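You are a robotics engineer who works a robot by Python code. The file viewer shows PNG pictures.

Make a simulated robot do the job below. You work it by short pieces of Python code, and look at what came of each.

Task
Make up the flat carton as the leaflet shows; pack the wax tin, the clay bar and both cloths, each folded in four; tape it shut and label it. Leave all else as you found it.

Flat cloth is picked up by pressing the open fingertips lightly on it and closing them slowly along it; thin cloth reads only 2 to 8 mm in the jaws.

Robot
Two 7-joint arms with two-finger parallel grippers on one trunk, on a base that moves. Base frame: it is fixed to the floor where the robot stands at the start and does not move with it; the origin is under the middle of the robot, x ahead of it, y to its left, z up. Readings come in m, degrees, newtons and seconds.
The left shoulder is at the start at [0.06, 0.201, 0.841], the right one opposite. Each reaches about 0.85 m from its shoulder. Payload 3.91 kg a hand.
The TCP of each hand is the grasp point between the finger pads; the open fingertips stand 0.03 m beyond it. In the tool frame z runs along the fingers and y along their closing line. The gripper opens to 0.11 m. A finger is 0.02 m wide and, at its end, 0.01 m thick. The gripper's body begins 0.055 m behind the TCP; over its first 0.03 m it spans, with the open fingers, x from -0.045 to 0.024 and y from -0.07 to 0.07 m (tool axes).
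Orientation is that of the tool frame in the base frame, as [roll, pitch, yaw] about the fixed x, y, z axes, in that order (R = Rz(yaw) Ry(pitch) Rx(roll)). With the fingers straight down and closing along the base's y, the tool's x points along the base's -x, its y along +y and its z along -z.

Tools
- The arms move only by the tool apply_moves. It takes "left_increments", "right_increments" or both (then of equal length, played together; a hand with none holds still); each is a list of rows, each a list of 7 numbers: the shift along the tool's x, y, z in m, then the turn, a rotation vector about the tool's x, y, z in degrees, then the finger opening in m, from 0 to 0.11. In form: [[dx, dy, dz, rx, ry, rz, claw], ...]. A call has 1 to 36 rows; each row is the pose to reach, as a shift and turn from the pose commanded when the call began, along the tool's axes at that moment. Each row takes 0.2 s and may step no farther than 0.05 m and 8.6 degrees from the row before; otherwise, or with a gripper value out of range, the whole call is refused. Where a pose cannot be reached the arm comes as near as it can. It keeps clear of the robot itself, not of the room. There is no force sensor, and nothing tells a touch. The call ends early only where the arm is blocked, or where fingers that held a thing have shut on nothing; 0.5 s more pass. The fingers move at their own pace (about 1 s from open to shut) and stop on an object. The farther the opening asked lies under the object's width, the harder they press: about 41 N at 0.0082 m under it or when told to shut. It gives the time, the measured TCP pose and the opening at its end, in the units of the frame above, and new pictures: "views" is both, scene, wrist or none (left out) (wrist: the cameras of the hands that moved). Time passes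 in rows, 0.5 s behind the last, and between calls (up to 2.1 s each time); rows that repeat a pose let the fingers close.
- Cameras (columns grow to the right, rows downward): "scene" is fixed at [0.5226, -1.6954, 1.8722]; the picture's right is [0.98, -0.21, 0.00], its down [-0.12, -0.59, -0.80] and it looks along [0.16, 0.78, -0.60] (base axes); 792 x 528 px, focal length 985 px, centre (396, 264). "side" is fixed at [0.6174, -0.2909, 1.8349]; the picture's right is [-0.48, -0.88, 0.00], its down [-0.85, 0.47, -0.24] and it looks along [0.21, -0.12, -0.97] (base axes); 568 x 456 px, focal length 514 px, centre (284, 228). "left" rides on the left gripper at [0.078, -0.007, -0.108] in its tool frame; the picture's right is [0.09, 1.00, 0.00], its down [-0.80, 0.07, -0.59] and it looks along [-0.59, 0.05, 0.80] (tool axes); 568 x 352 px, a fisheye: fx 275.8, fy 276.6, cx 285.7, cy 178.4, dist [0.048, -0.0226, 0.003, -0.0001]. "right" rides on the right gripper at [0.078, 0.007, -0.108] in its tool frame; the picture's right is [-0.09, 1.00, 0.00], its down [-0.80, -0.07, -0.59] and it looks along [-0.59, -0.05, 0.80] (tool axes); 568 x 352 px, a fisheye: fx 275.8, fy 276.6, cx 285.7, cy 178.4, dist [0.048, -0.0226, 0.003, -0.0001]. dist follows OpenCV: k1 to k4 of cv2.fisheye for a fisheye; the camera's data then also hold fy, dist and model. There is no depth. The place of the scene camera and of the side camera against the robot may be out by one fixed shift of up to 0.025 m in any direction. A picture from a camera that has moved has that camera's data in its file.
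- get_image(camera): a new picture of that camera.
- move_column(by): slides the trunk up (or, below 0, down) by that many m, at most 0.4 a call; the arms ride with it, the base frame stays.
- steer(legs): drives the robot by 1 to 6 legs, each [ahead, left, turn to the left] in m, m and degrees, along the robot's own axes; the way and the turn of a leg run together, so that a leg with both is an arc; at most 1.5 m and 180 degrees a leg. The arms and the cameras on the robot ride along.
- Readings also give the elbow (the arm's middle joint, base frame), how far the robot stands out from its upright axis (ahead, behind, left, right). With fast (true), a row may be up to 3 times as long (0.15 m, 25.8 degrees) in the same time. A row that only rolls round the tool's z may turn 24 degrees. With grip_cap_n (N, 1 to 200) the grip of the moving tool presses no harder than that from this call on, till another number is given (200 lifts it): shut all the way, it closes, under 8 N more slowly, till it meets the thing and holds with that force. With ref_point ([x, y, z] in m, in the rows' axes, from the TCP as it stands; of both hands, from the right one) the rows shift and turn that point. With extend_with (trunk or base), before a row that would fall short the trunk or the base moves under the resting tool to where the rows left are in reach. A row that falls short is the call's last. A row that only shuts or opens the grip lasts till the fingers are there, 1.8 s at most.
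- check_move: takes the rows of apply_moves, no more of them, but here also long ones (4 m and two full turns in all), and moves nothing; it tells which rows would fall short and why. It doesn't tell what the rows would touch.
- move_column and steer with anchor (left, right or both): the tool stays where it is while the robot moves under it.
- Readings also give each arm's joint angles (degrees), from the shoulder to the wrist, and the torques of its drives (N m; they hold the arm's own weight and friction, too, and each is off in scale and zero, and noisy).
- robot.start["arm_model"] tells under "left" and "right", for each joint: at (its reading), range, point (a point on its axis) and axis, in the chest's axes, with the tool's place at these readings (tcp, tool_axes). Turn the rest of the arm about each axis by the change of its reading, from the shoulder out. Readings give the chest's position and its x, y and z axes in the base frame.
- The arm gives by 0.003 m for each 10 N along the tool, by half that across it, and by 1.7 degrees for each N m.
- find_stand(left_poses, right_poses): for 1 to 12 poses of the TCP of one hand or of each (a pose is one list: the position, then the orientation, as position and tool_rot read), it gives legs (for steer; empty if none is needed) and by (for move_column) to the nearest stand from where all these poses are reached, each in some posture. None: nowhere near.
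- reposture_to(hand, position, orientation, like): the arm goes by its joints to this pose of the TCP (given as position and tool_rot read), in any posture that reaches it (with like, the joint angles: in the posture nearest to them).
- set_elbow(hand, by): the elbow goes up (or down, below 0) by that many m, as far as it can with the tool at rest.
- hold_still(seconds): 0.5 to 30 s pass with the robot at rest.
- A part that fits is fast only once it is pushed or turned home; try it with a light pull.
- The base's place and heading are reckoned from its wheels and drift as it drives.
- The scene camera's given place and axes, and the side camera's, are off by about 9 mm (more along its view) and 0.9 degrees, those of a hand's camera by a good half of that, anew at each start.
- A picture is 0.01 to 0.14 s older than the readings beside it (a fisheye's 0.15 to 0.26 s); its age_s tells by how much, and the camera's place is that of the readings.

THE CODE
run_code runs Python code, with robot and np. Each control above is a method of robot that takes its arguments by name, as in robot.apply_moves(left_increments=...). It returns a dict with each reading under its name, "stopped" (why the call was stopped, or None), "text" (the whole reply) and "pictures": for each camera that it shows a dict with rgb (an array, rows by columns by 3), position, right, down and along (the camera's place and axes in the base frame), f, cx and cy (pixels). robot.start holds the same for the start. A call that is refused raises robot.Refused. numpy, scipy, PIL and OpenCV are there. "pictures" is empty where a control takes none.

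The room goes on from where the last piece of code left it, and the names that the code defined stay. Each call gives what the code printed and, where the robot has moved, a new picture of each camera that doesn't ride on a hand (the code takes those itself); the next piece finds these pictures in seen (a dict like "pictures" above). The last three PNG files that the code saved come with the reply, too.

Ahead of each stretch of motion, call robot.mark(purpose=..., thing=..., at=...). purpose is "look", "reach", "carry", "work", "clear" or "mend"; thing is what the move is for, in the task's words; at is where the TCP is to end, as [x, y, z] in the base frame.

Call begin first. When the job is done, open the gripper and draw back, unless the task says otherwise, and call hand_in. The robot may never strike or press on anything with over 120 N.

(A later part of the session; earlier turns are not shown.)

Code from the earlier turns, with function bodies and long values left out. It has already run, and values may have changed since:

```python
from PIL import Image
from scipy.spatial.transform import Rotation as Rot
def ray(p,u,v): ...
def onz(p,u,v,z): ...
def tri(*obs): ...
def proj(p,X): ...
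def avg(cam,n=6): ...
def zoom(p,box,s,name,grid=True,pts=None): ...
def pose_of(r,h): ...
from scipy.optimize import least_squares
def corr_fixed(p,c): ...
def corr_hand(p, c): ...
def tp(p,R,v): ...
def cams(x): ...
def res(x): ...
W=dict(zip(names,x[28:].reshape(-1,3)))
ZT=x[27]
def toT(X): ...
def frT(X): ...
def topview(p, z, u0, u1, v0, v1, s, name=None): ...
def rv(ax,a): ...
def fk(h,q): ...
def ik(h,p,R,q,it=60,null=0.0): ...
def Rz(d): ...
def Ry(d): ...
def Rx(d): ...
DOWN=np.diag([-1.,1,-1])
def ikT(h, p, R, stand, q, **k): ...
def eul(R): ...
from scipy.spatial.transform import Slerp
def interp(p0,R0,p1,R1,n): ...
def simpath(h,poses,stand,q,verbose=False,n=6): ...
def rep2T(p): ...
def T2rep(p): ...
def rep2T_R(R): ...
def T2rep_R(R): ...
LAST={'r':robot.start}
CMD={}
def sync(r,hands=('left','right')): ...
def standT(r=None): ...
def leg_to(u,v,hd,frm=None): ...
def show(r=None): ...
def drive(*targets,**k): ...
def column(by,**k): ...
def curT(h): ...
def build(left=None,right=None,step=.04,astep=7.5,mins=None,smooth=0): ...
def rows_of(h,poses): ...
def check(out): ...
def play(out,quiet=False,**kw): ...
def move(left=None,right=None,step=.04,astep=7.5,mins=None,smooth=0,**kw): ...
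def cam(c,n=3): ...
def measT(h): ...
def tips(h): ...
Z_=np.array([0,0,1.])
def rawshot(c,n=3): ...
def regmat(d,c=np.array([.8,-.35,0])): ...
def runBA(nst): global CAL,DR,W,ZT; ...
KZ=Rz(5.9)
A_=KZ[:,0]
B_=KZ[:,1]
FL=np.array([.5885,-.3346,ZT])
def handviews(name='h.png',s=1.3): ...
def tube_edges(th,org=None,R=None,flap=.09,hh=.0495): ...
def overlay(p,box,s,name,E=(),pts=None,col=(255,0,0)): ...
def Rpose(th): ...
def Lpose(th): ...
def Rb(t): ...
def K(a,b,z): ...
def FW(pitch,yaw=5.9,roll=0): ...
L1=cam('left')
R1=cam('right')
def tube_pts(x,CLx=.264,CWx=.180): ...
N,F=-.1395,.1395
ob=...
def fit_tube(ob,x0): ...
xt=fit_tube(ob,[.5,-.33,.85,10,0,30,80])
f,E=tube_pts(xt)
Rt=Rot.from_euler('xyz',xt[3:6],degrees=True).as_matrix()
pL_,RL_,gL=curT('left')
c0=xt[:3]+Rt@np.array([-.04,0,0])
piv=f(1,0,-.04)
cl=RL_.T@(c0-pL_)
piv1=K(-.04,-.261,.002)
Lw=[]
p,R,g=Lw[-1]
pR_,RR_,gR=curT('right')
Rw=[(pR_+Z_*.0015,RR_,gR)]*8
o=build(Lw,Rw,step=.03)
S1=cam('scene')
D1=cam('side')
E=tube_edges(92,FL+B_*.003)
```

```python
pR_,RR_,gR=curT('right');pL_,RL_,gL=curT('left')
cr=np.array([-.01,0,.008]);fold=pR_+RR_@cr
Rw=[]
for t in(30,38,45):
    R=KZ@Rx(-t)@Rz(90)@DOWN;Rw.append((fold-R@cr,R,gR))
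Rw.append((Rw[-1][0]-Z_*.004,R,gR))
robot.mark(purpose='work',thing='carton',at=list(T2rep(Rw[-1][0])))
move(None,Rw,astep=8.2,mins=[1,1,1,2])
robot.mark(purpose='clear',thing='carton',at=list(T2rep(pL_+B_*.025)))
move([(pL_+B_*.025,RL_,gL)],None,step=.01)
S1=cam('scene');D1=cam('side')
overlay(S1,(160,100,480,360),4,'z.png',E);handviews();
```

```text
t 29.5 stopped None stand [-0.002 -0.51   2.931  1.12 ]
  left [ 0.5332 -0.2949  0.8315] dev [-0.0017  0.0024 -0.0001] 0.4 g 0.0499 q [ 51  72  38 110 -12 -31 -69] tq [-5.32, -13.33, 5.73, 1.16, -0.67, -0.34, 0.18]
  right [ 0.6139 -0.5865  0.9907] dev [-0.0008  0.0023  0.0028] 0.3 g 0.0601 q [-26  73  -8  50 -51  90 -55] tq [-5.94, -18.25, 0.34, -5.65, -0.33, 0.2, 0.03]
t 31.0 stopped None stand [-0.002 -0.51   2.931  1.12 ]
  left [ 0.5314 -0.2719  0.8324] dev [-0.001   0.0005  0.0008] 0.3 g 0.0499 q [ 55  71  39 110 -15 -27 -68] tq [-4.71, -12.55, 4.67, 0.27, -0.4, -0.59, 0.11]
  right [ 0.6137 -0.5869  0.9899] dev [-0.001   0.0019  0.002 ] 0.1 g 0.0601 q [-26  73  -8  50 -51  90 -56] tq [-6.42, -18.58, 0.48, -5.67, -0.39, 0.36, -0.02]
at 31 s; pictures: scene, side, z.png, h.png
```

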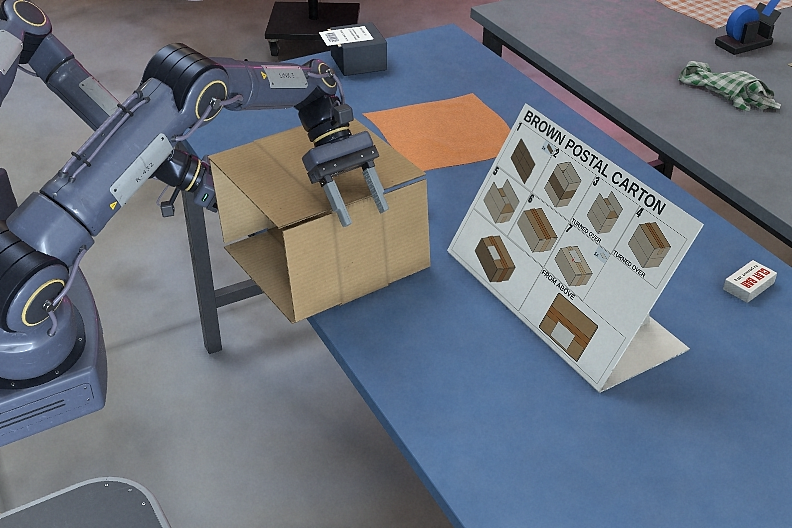

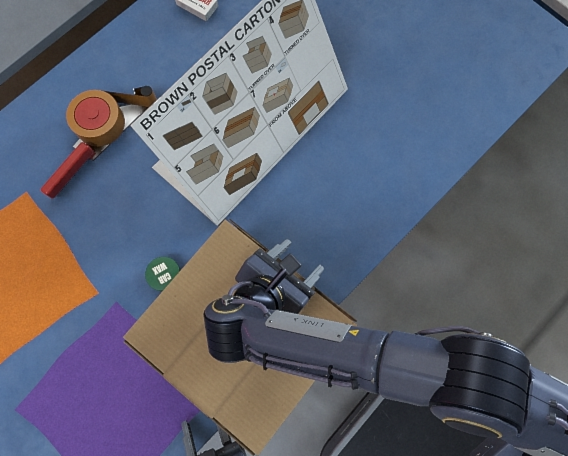

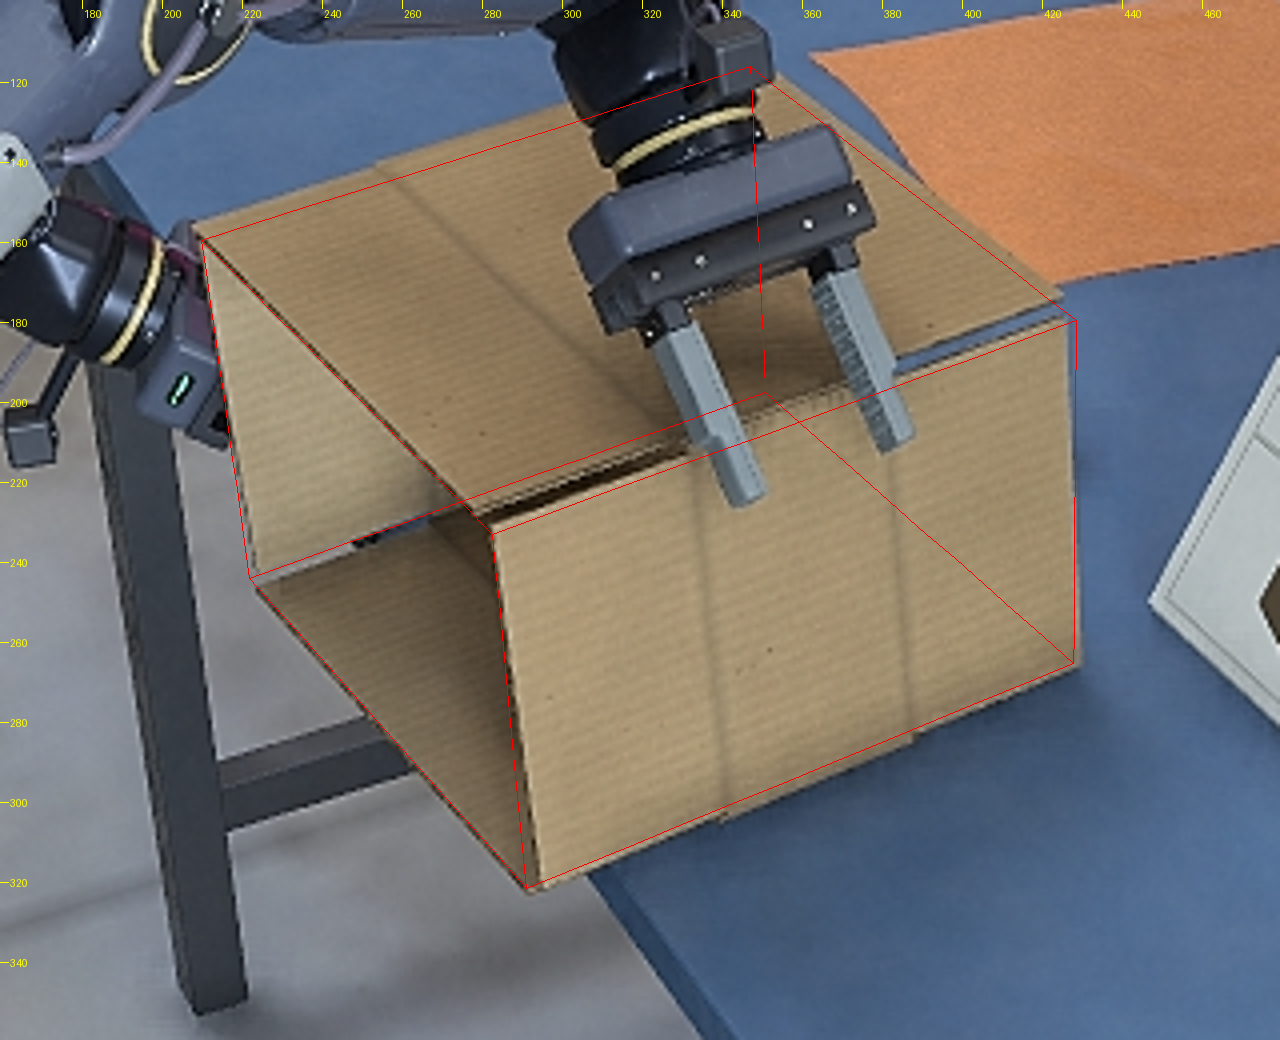

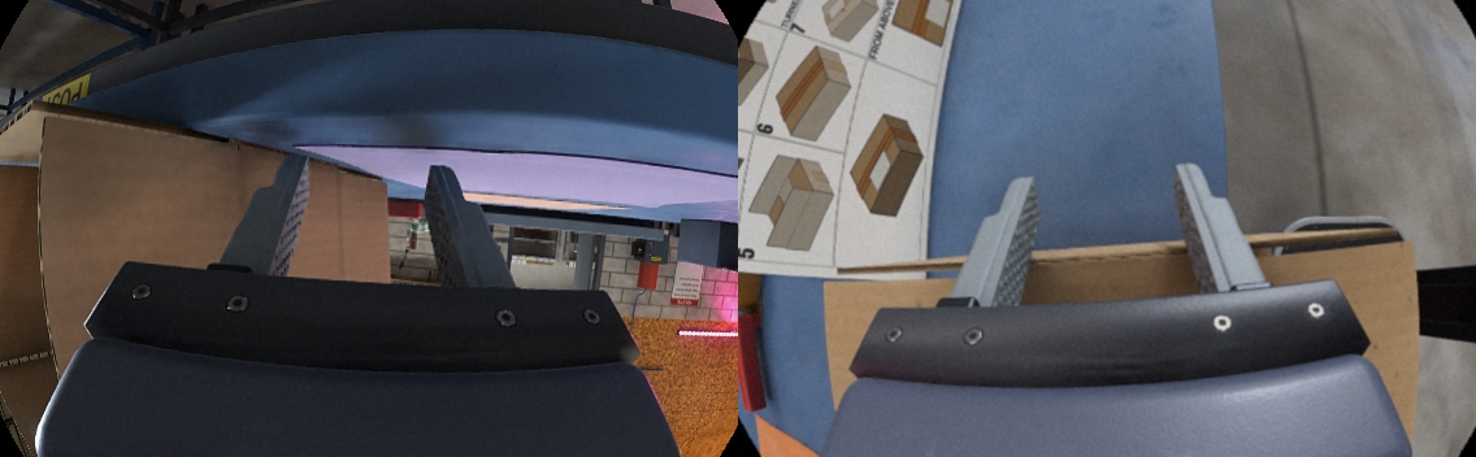

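```python
ob=[(S1,(0,0,N),(223,246)),(S1,(0,1,N),(290,321)),(S1,(1,0,N),(294.5,321)),(S1,(1,1,N),(282,231)),(S1,(2,0,N),(277.5,227.5)),(S1,(2,0,F),(425,173)),(S1,(1,1,F),(426,178)),(S1,(1,0,F),(429.5,265)),(S1,(2,1,N),(207,156)),(D1,(2,0,F),(225,220)),(D1,(2,1,F),(123,338))]
xt=fit_tube(ob,[.588,-.333,.8,0,0,6,95]);f,E=tube_pts(xt)
ea=(f(3,0,N)+f(3,1,N))/2;eb=(f(1,0,N)+f(1,1,N))/2
print((ea-FL)@KZ,(eb-FL)@KZ)
tw=xt[6]-90
RG=Rz(xt[5])@Rx(-tw)@Ry(18-90)@DOWN;RP=Rz(xt[5])@Rx(-tw)@Ry(32-90)@DOWN
pL_,RL_,gL=curT('left')
Lw=[(K(-.165,.085,.085),Rz(10)@RL_,.055),(K(-.195,.05,.105),RP,.055),(ea-A_*.045+Z_*.018,RP,.055)]
robot.mark(purpose='reach',thing='carton flap',at=list(T2rep(ea+A_*.025)))
move(Lw,None,step=.035,smooth=1)
L1=cam('left');overlay(L1,(0,0,568,352),2,'z2.png',E)
```

```text
[ 0.5873 -0.3344  0.8017 -0.1249  0.2661  6.2573 96.8345] [ 0.  -0.5  2.1  0.4 -1.4 -0.3 -1.4 -0.5  1.6 -0.4 -0.9  1.7 -0.4 -0.2  0.2 -0.8  0.5  0.3  0.5 -0.3  0.   0.4]
[-0.1404  0.0103  0.0927] [-0.1387 -0.2537  0.0933]
t 33.2 stopped None stand [-0.002 -0.51   2.931  1.12 ]
  left [ 0.402  -0.343   0.9103] dev [-0.0011  0.0004  0.0006] 0.2 g 0.0549 q [ 47  80  47 143   6 -91 -66] tq [-3.54, -9.9, 3.23, 2.14, -1.03, -0.46, 0.12]
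  right [ 0.6138 -0.5871  0.9897] dev [-0.001   0.0017  0.0018] 0.1 g 0.0601 q [-26  73  -8  50 -51  90 -56] tq [-6.33, -19.24, 0.38, -5.93, -0.49, 0.4, 0.0]
at 33 s; pictures: scene, side, z2.png
```

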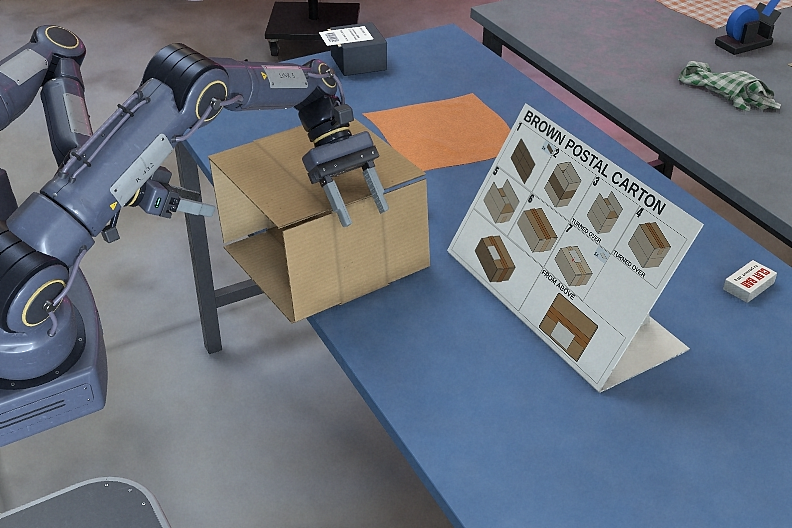

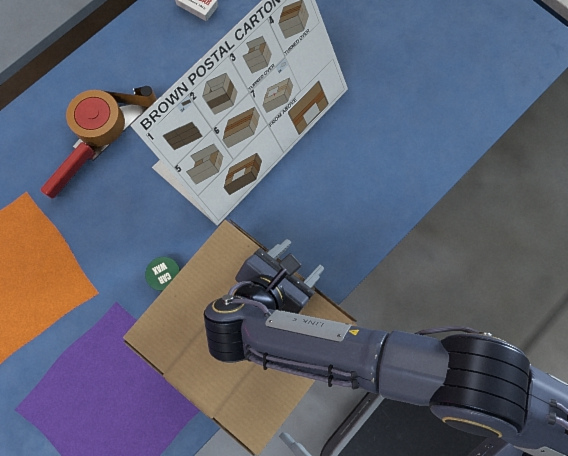

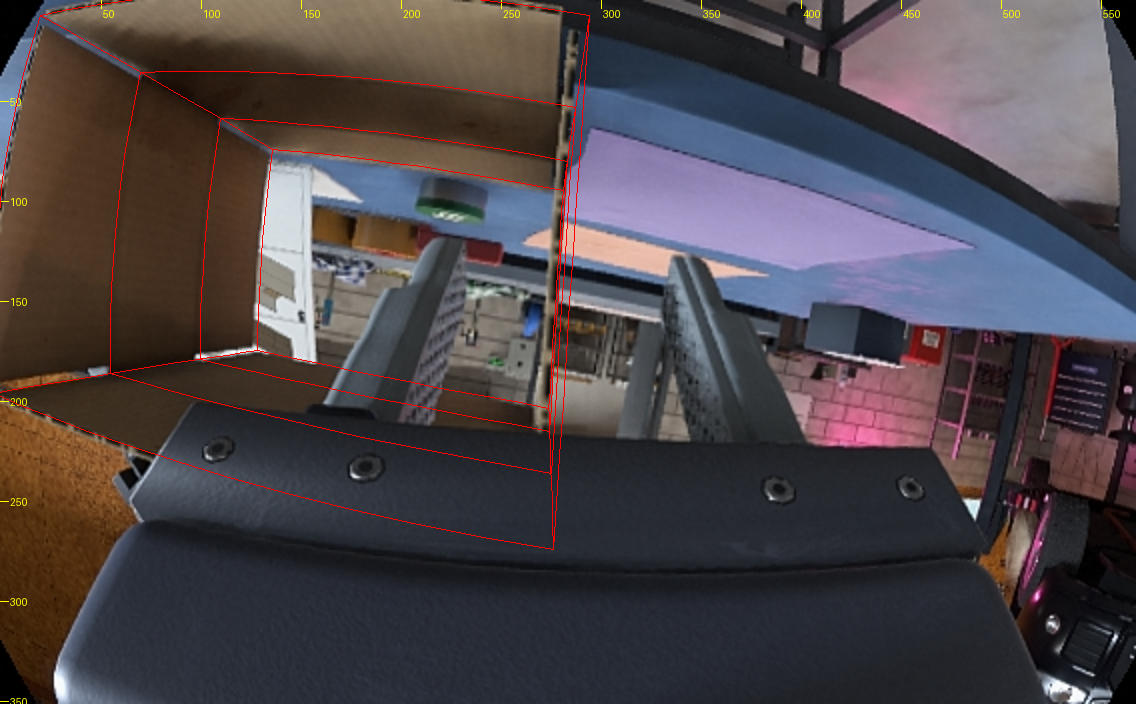

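```python
def boxpts(x0,x1,y0,y1,z0,z1,n=(3,3,3)):
    return np.array([[a,b,c] for a in np.linspace(x0,x1,n[0]) for b in np.linspace(y0,y1,n[1]) for c in np.linspace(z0,z1,n[2])])
def handpts(g,part='all'):
    fi=np.vstack([boxpts(-.01,.01,s*g/2,s*(g/2+.01),.008,.03,(2,2,3)) for s in(-1,1)]+[boxpts(-.01,.01,s*g/2,s*(g/2+.016),-.055,.008,(2,2,5)) for s in(-1,1)])
    bo=np.vstack([boxpts(-.024,.024,-.07,.07,-.11,-.055,(2,7,3)),boxpts(-.047,-.024,-.025,.025,-.115,-.06,(2,3,3)),boxpts(.062,.097,-.022,.022,-.13,-.092,(2,2,2))])
    wr=np.array([[.045*np.cos(a),.045*np.sin(a),z] for a in np.arange(0,6.28,.785) for z in(-.125,-.16,-.2,-.24)])
    return {'all':np.vstack([fi,bo,wr]),'body':np.vstack([bo,wr]),'fingers':fi}[part]
def sd_box(P,c,R,half):
    q=np.abs((P-c)@R)-half
    return np.linalg.norm(np.maximum(q,0),axis=1)+np.minimum(q.max(1),0)
def clear(poses,boxes,part='all',extra=None):
    out=[]
    for p,R,g in poses:
        P_=handpts(g,part) if extra is None else extra
        P_=p+P_@R.T
        out.append(min(sd_box(P_,*b).min() for b in boxes))
    return np.round(out,3)
TABLE=(np.array([.924,-.7,ZT-.04]),np.eye(3),np.array([.41,1.0,.04]))
lb0,lb1,lt=toT(W['leafL']),toT(W['leafR']),toT(W['leafTL'])
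e1=(lb1-lb0)/np.linalg.norm(lb1-lb0);e2=lt-lb0;e2-=e1*(e2@e1);lh=np.linalg.norm(e2);e2/=lh
LEAF=((lb0+lb1)/2+e2*lh/2,np.stack([e1,e2,np.cross(e1,e2)],1),np.array([np.linalg.norm(lb1-lb0)/2,lh/2,.003]))
gl=ea+A_*.025-B_*.004-Z_*.008
move([(gl,RG,.035),(gl,RG,0.)],None,step=.025,grip_cap_n=30)
TUBE=(K(0,-.122,.093),KZ,np.array([.14,.145,.093]))
pR_,RR_,gR=curT('right')
sl=Slerp([0,1],Rot.from_matrix([RR_,RP]))
Rw=[(pR_+Z_*.025-B_*.02,RR_,gR),(K(-.07,-.32,.23),sl(.35).as_matrix(),gR),(K(-.17,-.32,.19),sl(.8).as_matrix(),.055),(K(-.20,-.275,.14),RP,.055),(eb-A_*.045+Z_*.018,RP,.055)]
o=build(None,Rw,smooth=1,step=[.015,.04,.04,.04,.04]);check(o);print(clear(o['right'],[TUBE,TABLE]))
```

```text
t 35.6 stopped None stand [-0.002 -0.51   2.931  1.12 ]
  left [ 0.4716 -0.3391  0.8838] dev [-0.0015  0.001   0.0001] 0.3 g 0.0029 q [ 46  87  40 128 -15 -87 -62] tq [-5.69, -9.9, 4.63, 3.23, -1.23, -0.29, 0.08]
  right [ 0.6138 -0.5871  0.9898] dev [-0.001   0.0017  0.0019] 0.2 g 0.0601 q [-26  73  -8  50 -51  90 -56] tq [-6.48, -18.84, 0.66, -6.22, -0.37, 0.5, -0.03]
22 rows: every row is in reach
[-0.001  0.007  0.014  0.018  0.02   0.023  0.026  0.029  0.031  0.028  0.023  0.019  0.016  0.014  0.017  0.019  0.018  0.017  0.019  0.024  0.024
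  0.013]
at 36 s; pictures: scene, side
```

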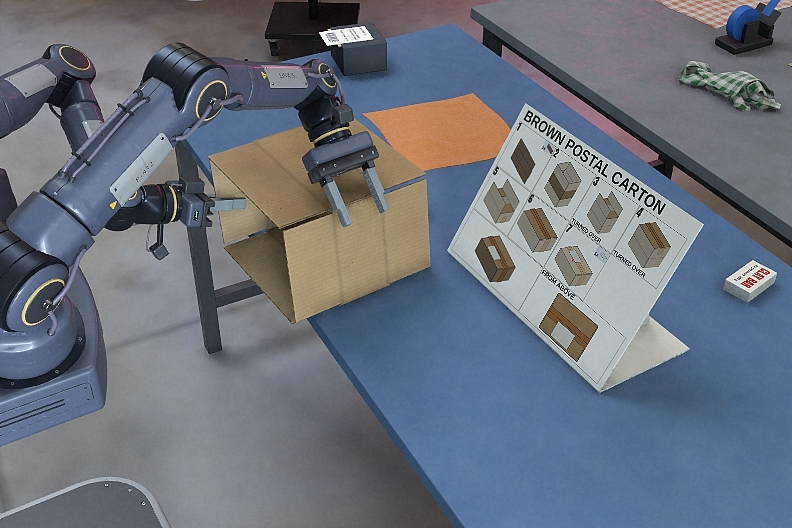

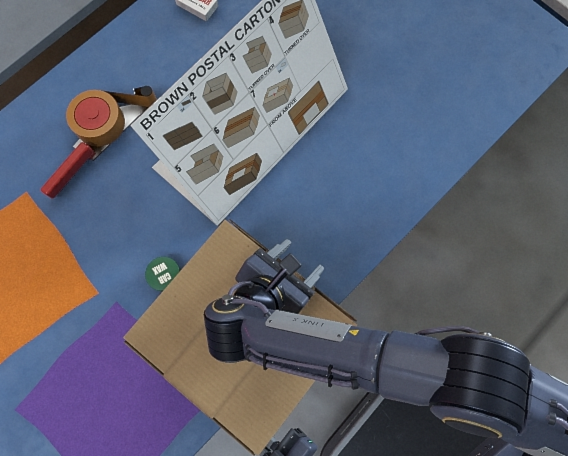

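```python
robot.mark(purpose='reach',thing='carton flap',at=list(T2rep(eb+A_*.025)))
play({'right':o['right'][:6]})
```

```text
t 38.0 stopped None stand [-0.002 -0.51   2.931  1.12 ]
  left [ 0.4721 -0.3392  0.884 ] dev [-0.0011  0.0009  0.0003] 0.3 g 0.0029 q [ 46  86  40 128 -15 -87 -62] tq [-4.61, -10.34, 4.33, 2.6, -1.12, -0.5, 0.23]
  right [ 0.5839 -0.6336  1.0222] dev [-0.0004  0.0008  0.0013] 0.2 g 0.0601 q [-24  54  -8  73 -48  74 -38] tq [-5.03, -16.99, 0.65, -5.95, -0.65, 0.3, 0.02]
at 38 s; pictures: scene, side
```

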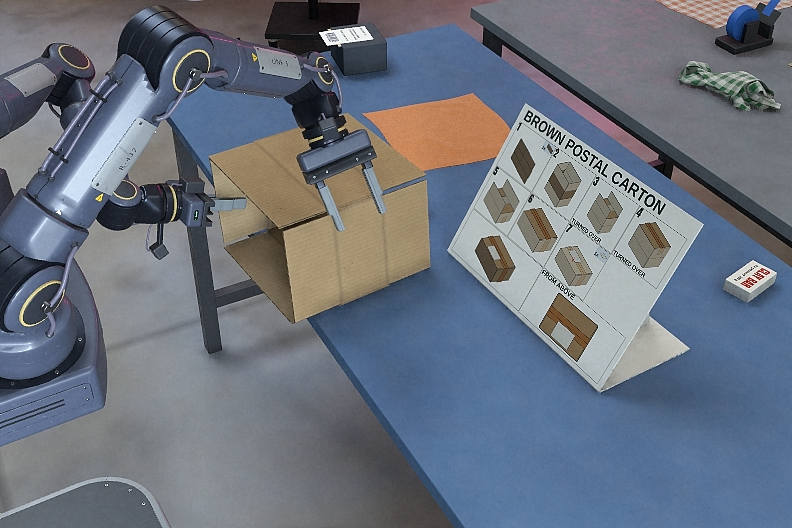

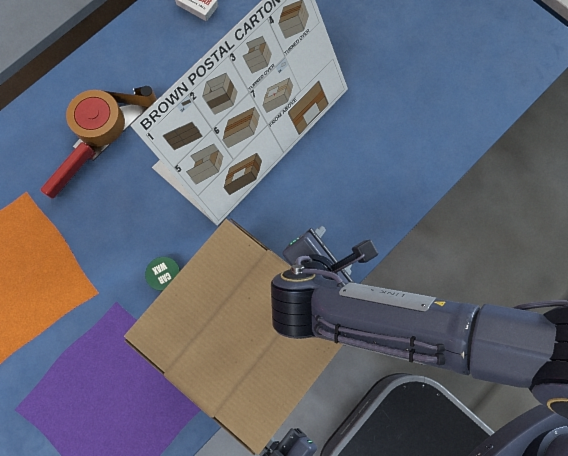

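```python
play({'right':o['right'][6:]})
R1=cam('right');overlay(R1,(0,0,568,352),2,'z2.png',E)
```

```text
t 41.8 stopped None stand [-0.002 -0.51   2.931  1.12 ]
  left [ 0.4716 -0.3393  0.8842] dev [-0.0015  0.0008  0.0005] 0.4 g 0.0029 q [ 46  86  40 128 -14 -87 -63] tq [-4.67, -10.32, 4.5, 2.53, -1.13, -0.59, 0.18]
  right [ 0.4314 -0.6054  0.9115] dev [-0.0005  0.0004  0.0012] 0.2 g 0.0541 q [ -10   59    4  138 -157   78  154] tq [-3.69, -11.6, 1.47, 0.32, -0.4, 1.0, 0.05]
at 42 s; pictures: scene, side, z2.png
```

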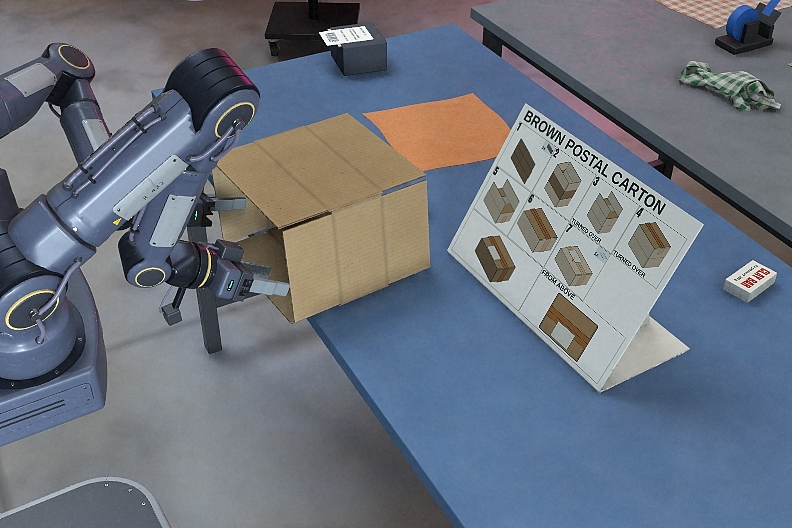

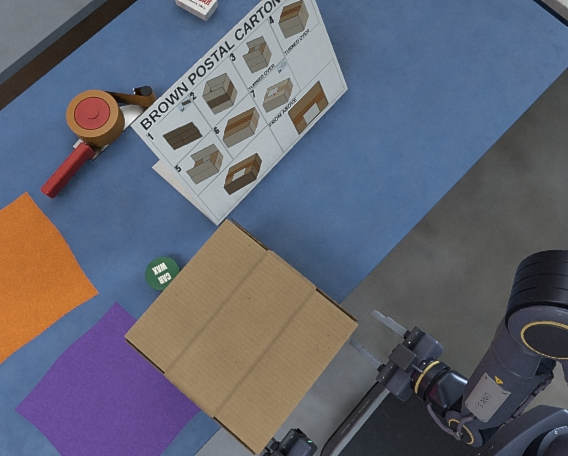

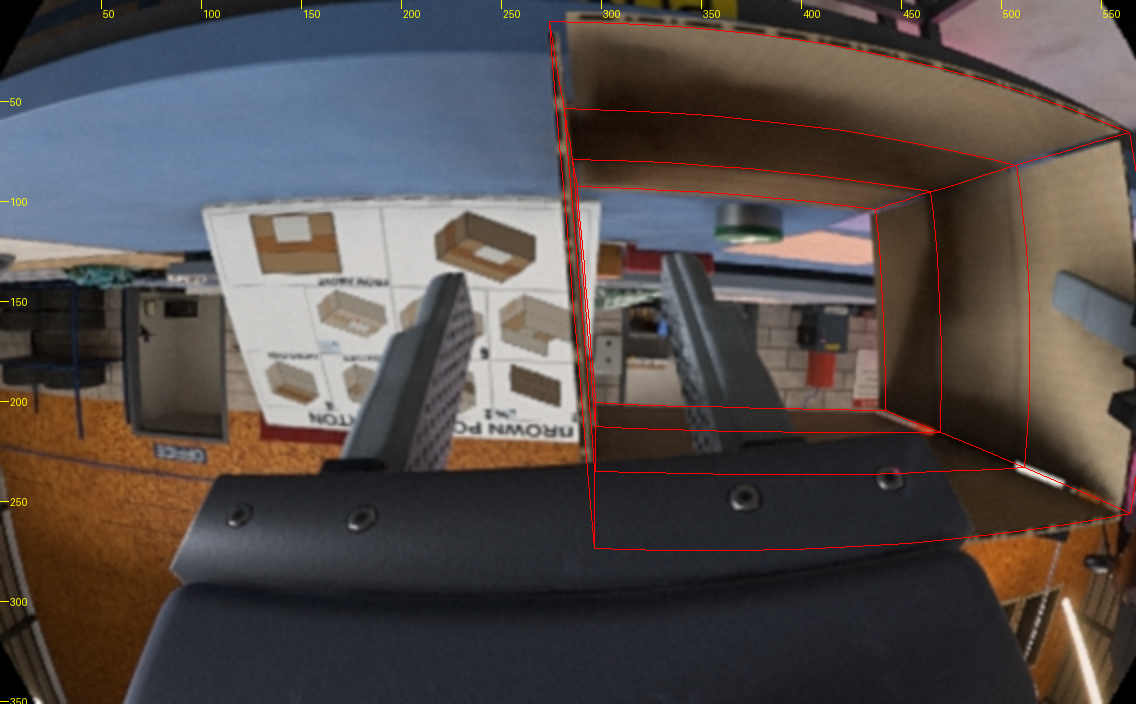

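```python
gr=eb+A_*.025-Z_*.008
move(None,[(gr,RG,.035),(gr,RG,0.)],step=.025,grip_cap_n=30)
CLm=np.linalg.norm(gl-gr);print('spacing',CLm)
Rc0=Rz(xt[5]);C0=(ea-B_*.004+eb)/2+Rc0[:,0]*.1395;th0=xt[6]
def wallframe(C,Rc,th,side): return C+Rc@np.array([0,side*CLm/2,0]),Rc@Rx(-(th-90))
HOLD={}
for h,side in(('left',1),('right',-1)):
    o_,Rw_=wallframe(C0,Rc0,th0,side);p,R,g=curT(h);HOLD[h]=(Rw_.T@(p-o_),Rw_.T@R)
print(HOLD)
def held(states):
    out={'left':[],'right':[]}
    for C,Rc,th in states:
        for h,side in(('left',1),('right',-1)):
            o_,Rw_=wallframe(np.array(C,float),Rc,th,side);out[h].append((o_+Rw_@HOLD[h][0],Rw_@HOLD[h][1],0.))
    return out
def pitchstates(vc=-.51,uc=.53):
    sts=[(C0+Z_*.015,Rc0,th0)]
    for s in np.linspace(0,1,15)[1:]:
        ph=90*s
        z=ZT+.0915*np.cos(np.radians(ph))+.14*np.sin(np.radians(ph))+.022
        z=max(z,ZT+.175) if ph>55 else z
        C=np.array([C0[0]+(uc-C0[0])*s,C0[1]+(vc-C0[1])*s,z])
        sts.append((C,Rz(xt[5]+(2-xt[5])*s)@Ry(ph),th0+(90-th0)*s))
    return sts
sts=pitchstates();hh=held(sts);o=build(hh['left'],hh['right']);check(o)
for h in hh: simpath(h,[w[:2] for w in hh[h]][::2],standT(),LAST['r'][h+'_joint angles'],True,n=4)
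```

```text
t 43.9 stopped None stand [-0.002 -0.51   2.931  1.12 ]
  left [ 0.4717 -0.3379  0.8841] dev [-0.0014  0.0022  0.0004] 0.4 g 0.0029 q [ 46  86  40 128 -14 -87 -63] tq [-6.01, -9.29, 4.59, 3.48, -1.38, 0.19, 0.11]
  right [ 0.5014 -0.5999  0.8858] dev [-0.0001 -0.0013  0.0015] 0.2 g 0.0031 q [ -23   73  -17  124 -164   83  173] tq [-5.37, -13.88, 1.22, -0.83, -0.6, 1.06, -0.09]
spacing 0.26000008889404436
{'left': (array([-0.1145,  0.0008, -0.0082]), array([[-0.309 ,  0.    ,  0.9511],
       [-0.    ,  1.    , -0.    ],
       [-0.9511,  0.    , -0.309 ]])), 'right': (array([-0.1145,  0.0008, -0.0077]), array([[-0.309 ,  0.    ,  0.9511],
       [-0.    ,  1.    , -0.    ],
       [-0.9511,  0.    , -0.309 ]]))}
15 rows: every row is in reach
left [ 0.473 -0.34   0.899] err 0.0000 mar 24 [ 40.  81.  37. 128.  -9. -88. -57.] elb [ 0.29 -0.07  1.1 ]
left [ 0.465 -0.346  0.959] err 0.0000 mar 18 [ 32.  60.  46. 134.  24. -77. -55.] elb [ 0.28 -0.09  1.22]
left [ 0.463 -0.352  1.006] err 0.0000 mar 22 [ 25.  40.  48. 130.  56. -56. -64.] elb [ 0.23 -0.12  1.33]
left [ 0.466 -0.357  1.045] err 0.0000 mar 32 [ 20.  31.  48. 120.  93. -47. -93.] elb [ 0.2  -0.14  1.37]
left [ 0.474 -0.362  1.072] err 0.0000 mar 45 [  23.   35.   56.  107.  113.  -61. -115.] elb [ 0.22 -0.13  1.35]
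left [ 0.486 -0.368  1.086] err 0.0000 mar 35 [  21.   44.   62.   92.  120.  -80. -125.] elb [ 0.26 -0.13  1.32]
left [ 0.501 -0.373  1.088] err 0.0000 mar 20 [  17.   54.   63.   77.  123.  -95. -131.] elb [ 0.3  -0.15  1.28]
left [ 0.517 -0.38   1.088] err 0.0000 mar 6 [  10.   62.   62.   60.  125. -109. -138.] elb [ 0.33 -0.19  1.25]
right [ 0.501 -0.599  0.899] err 0.0066 mar 2 [ -23.   70.  -15.  124. -162.   81.  170.] elb [ 0.35 -0.62  1.27]
right [ 0.491 -0.605  0.959] err 0.0043 mar 7 [ -14.   47.   -2.  131. -157.   58.  151.] elb [ 0.31 -0.72  1.36]
right [ 0.486 -0.611  1.007] err 0.0001 mar 24 [  -5.   31.   13.  128. -126.   39.  118.] elb [ 0.25 -0.78  1.4 ]
right [ 0.487 -0.616  1.045] err 0.0000 mar 34 [ -8.  24.  12. 118. -76.  32.  72.] elb [ 0.2  -0.79  1.42]
right [ 0.492 -0.622  1.072] err 0.0000 mar 46 [ -3.  24.  17. 106. -47.  46.  44.] elb [ 0.21 -0.8   1.41]
right [ 0.501 -0.627  1.087] err 0.0000 mar 52 [ -3.  29.  18.  93. -35.  63.  32.] elb [ 0.23 -0.79  1.4 ]
right [ 0.513 -0.633  1.088] err 0.0000 mar 37 [ -4.  36.  15.  79. -27.  78.  25.] elb [ 0.27 -0.78  1.38]
right [ 0.527 -0.639  1.088] err 0.0000 mar 21 [ -5.  46.   9.  63. -21.  94.  20.] elb [ 0.31 -0.75  1.35]
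at 44 s; pictures: scene, side
```

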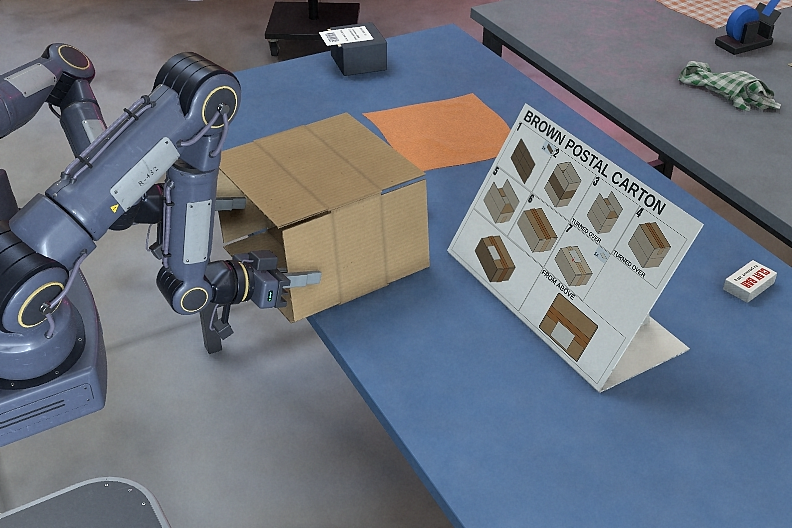

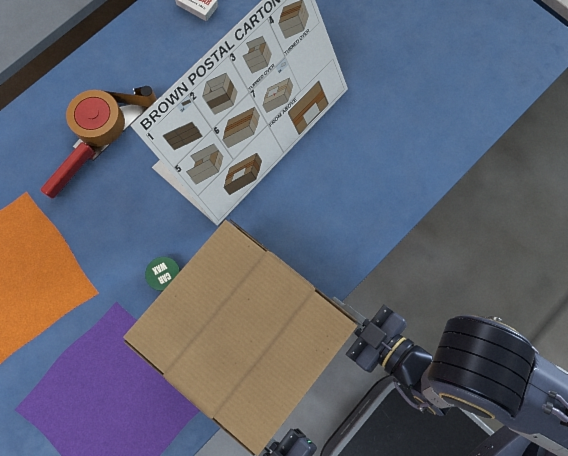

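```python
CLm=.2635
sts=pitchstates();hh=held(sts);o=build(hh['left'],hh['right'])
robot.mark(purpose='carry',thing='carton',at=list(T2rep(hh['left'][-1][0])))
play(o)
Cu,Ru,_=sts[-1]
```

```text
t 48.4 stopped None stand [-0.002 -0.51   2.931  1.121]
  left [ 0.5165 -0.377   1.0888] dev [-0.0006  0.0008  0.0004] 0.1 g 0.0029 q [  12   62   65   62  124 -110 -136] tq [-7.3, -15.82, 4.97, -2.82, 0.49, -0.12, 0.12]
  right [ 0.5266 -0.6407  1.0893] dev [-0.0003  0.0005  0.0009] 0.1 g 0.0031 q [-11  44   0  65 -15  93  17] tq [-6.14, -15.9, 2.68, -6.37, 0.47, 0.3, -0.08]
at 48 s; pictures: scene, side
```

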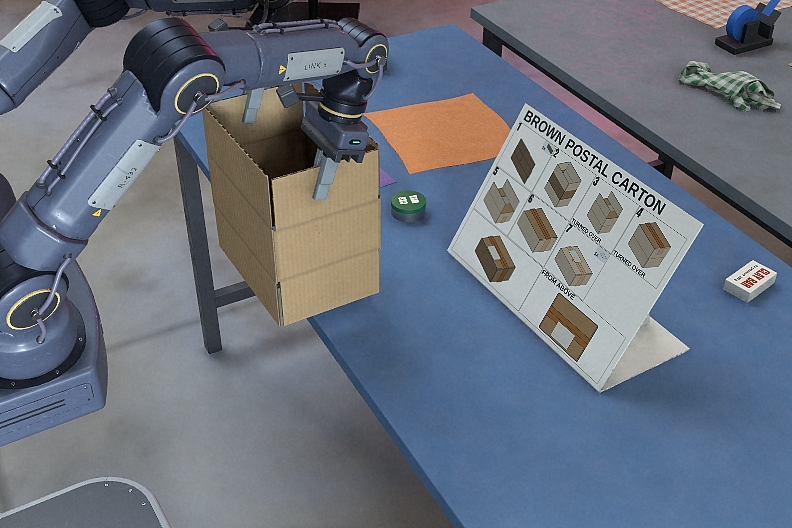

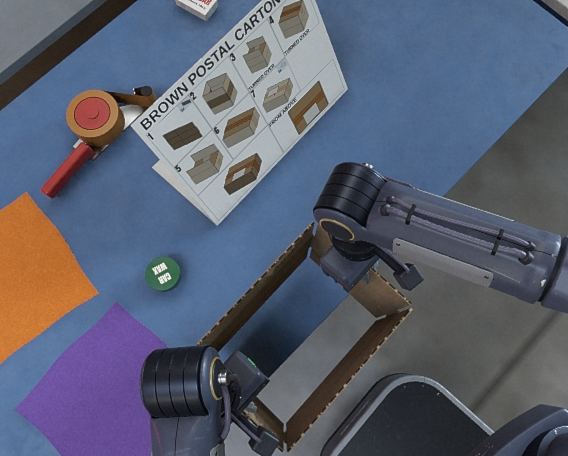

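```python
def shear(th,C=Cu,split=.25):
    return (C,Rz(2-split*(th-90))@Ry(90),th)
for split in (0,.3):
    hh=held([shear(t,split=split) for t in range(97,161,7)]);o=build(hh['left'],hh['right']);check(o)
    for h in hh: simpath(h,[w[:2] for w in hh[h]][::3],standT(),LAST['r'][h+'_joint angles'],True,n=4)
```

```text
10 rows: every row is in reach
left [ 0.517 -0.379  1.088] err 0.0000 mar 6 [  11.   62.   63.   61.  125. -109. -131.] elb [ 0.33 -0.18  1.25]
left [ 0.518 -0.382  1.088] err 0.0000 mar 12 [  15.   61.   65.   63.  129. -103. -110.] elb [ 0.32 -0.16  1.25]
left [ 0.52  -0.384  1.088] err 0.0000 mar 19 [ 19.  59.  66.  68. 130. -96. -89.] elb [ 0.31 -0.15  1.25]
left [ 0.522 -0.386  1.088] err 0.0000 mar 26 [ 22.  58.  68.  73. 129. -89. -68.] elb [ 0.3  -0.13  1.25]
right [ 0.527 -0.642  1.088] err 0.0000 mar 22 [-12.  46.  -2.  64. -16.  93.   9.] elb [ 0.3  -0.73  1.36]
right [ 0.528 -0.645  1.088] err 0.0000 mar 22 [-15.  46.  -4.  65. -20.  93.  -9.] elb [ 0.3  -0.72  1.37]
right [ 0.529 -0.647  1.088] err 0.0000 mar 26 [-18.  45.  -6.  68. -25.  89. -28.] elb [ 0.29 -0.71  1.37]
right [ 0.532 -0.649  1.088] err 0.0000 mar 31 [-21.  42.  -7.  72. -29.  84. -46.] elb [ 0.28 -0.71  1.38]
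10 rows: every row is in reach
left [ 0.522 -0.378  1.088] err 0.0000 mar 5 [  10.   63.   63.   59.  125. -110. -133.] elb [ 0.34 -0.19  1.25]
left [ 0.537 -0.381  1.088] err 0.0000 mar 8 [  11.   64.   63.   55.  126. -107. -121.] elb [ 0.34 -0.19  1.24]
left [ 0.552 -0.386  1.088] err 0.0000 mar 10 [  11.   65.   64.   53.  126. -105. -109.] elb [ 0.34 -0.19  1.24]
left [ 0.567 -0.391  1.088] err 0.0000 mar 14 [  11.   65.   66.   52.  126. -101.  -95.] elb [ 0.34 -0.19  1.23]
right [ 0.522 -0.642  1.088] err 0.0000 mar 22 [-12.  45.  -3.  65. -15.  93.  11.] elb [ 0.3  -0.73  1.36]
right [ 0.508 -0.643  1.088] err 0.0000 mar 24 [-15.  43.  -4.  70. -18.  91.  -1.] elb [ 0.29 -0.73  1.38]
right [ 0.494 -0.642  1.088] err 0.0000 mar 27 [-18.  40.  -6.  75. -21.  88. -12.] elb [ 0.27 -0.72  1.39]
right [ 0.482 -0.64   1.088] err 0.0000 mar 30 [-22.  38.  -7.  80. -23.  85. -24.] elb [ 0.26 -0.72  1.4 ]
at 48 s; pictures: scene, side
```

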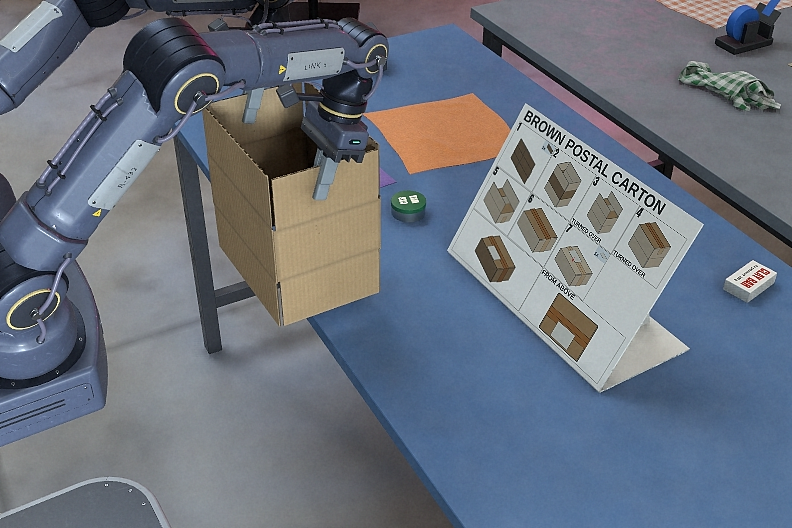

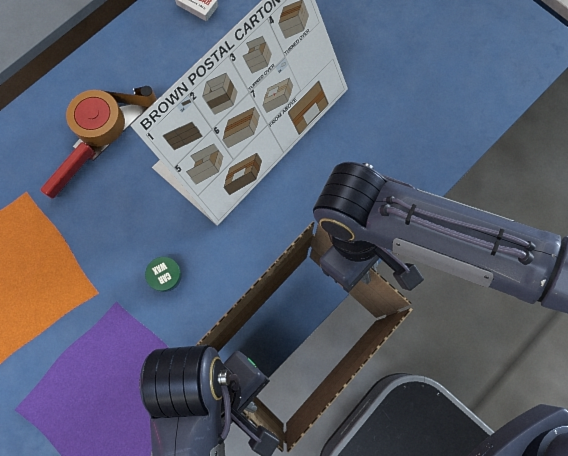

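```python
robot.mark(purpose='work',thing='carton',at=list(T2rep(curT('left')[0])))
hh=held([shear(t,split=0) for t in list(np.linspace(98,155,8))+[155]*3]);r=move(hh['left'],hh['right'],astep=8.3)
Image.fromarray(cam('side',1)['rgb']).save('z.png')
hh=held([shear(t,split=0) for t in np.linspace(147,90,8)]);r=move(hh['left'],hh['right'],astep=8.3)
```

```text
t 50.8 stopped None stand [-0.002 -0.51   2.931  1.12 ]
  left [ 0.5181 -0.3853  1.0876] dev [-0.0033  0.0003 -0.0008] 1.7 g 0.0091 q [ 19  53  60  74 137 -87 -77] tq [-5.37, -16.21, 5.64, -6.61, 0.12, 2.01, 0.92]
  right [ 0.5325 -0.6473  1.091 ] dev [0.0016 0.0011 0.0026] 1.4 g 0.0096 q [-12  42   8  72 -37  89 -34] tq [-6.68, -13.82, 3.68, -3.88, 0.6, 1.21, -0.76]
t 52.9 stopped None stand [-0.002 -0.51   2.931  1.12 ]
  left [ 0.5163 -0.3766  1.0893] dev [-0.0008  0.0012  0.0009] 0.3 g 0.0029 q [  11   60   61   62  127 -108 -137] tq [-8.15, -15.93, 4.92, -2.62, 0.58, 0.09, 0.04]
  right [ 0.5258 -0.64    1.0898] dev [-0.0011  0.0012  0.0014] 0.6 g 0.0031 q [-12  44  -1  66 -15  92  17] tq [-6.31, -15.8, 3.29, -6.37, 0.85, 0.22, -0.03]
at 53 s; pictures: scene, side, z.png
```

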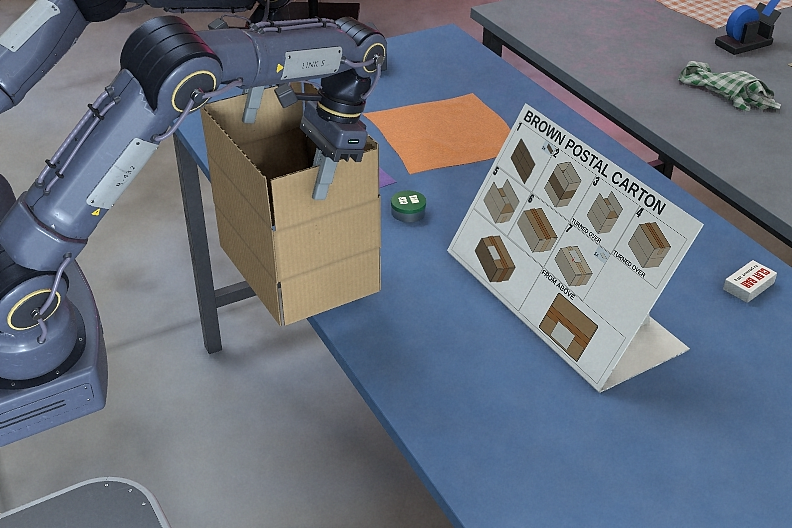

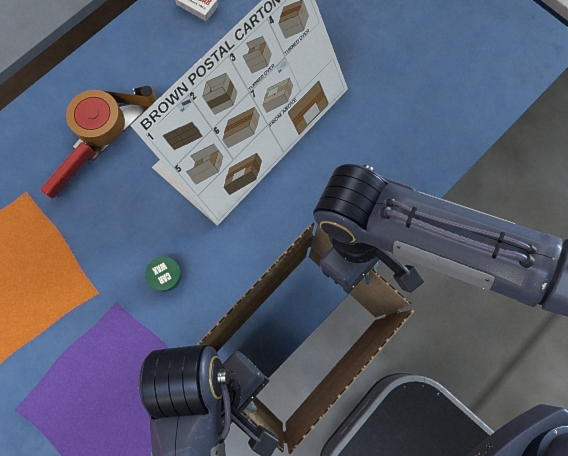

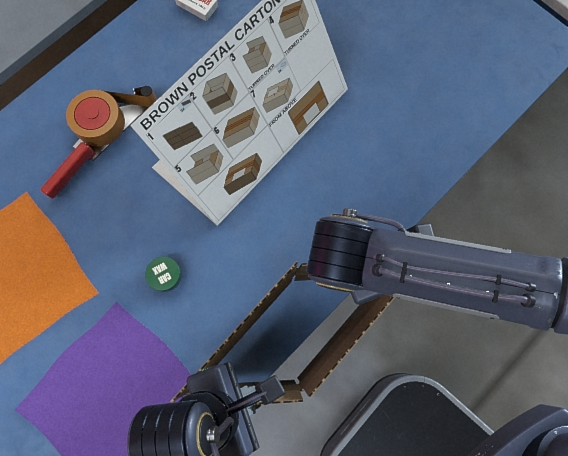

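```python
robot.mark(purpose='carry',thing='carton',at=list(T2rep([.63,-.378,1.053])))
s=standT();drive((s[0]+.11,s[1],s[2]))
for h in CMD: CMD[h][2]=0.
def tubeE(C,Rc,th,Lx=.2635,Wx=.180):
    t=np.radians(th);w=np.array([0,-np.cos(t),np.sin(t)])*Wx/2;l=np.array([0,Lx/2,0])
    c=[l-w,-l-w,-l+w,l+w];C=np.array(C)
    return [(C+Rc@(c[i]+[a,0,0]),C+Rc@(c[(i+1)%4]+[a,0,0])) for i in range(4) for a in(-.1395,-.0495,.0495,.1395)]+[(C+Rc@(c[i]+[-.1395,0,0]),C+Rc@(c[i]+[.1395,0,0])) for i in range(4)]
def heldpose():
    fr=[]
    for h in('left','right'):
        p,R,g=curT(h);Rw_=R@HOLD[h][1].T;fr.append((p-Rw_@HOLD[h][0],Rw_))
    C=(fr[0][0]+fr[1][0])/2;d=fr[0][0]-fr[1][0]
    return C,np.degrees(np.arctan2(-d[0],d[1]))
Cu,yw=heldpose();print(Cu,yw)
S1=cam('scene');D1=cam('side');E=tubeE(Cu,Rz(yw)@Ry(90),90)
overlay(S1,(220,40,500,340),4,'z.png',E,np.vstack([tips('left'),tips('right')]));overlay(D1,(110,160,400,456),3.5,'z2.png',E)
```

```text
t 54.2 stopped None stand [ 0.104 -0.511  2.531  1.12 ]
  left [ 0.6226 -0.3799  1.0907] dev [0. 0. 0.] 0.0 g 0.0029 q [  11   60   61   63  127 -108 -137] tq [-8.33, -14.66, 4.88, -3.22, 0.57, 0.19, 0.05]
  right [ 0.6314 -0.6431  1.091 ] dev [0. 0. 0.] 0.0 g 0.0031 q [-12  44  -1  66 -15  92  17] tq [-6.16, -14.54, 2.9, -6.49, 0.79, 0.31, -0.15]
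[ 0.6356 -0.5121  0.9764] 2.0479508633296692
at 54 s; pictures: scene, side, z.png, z2.png
```

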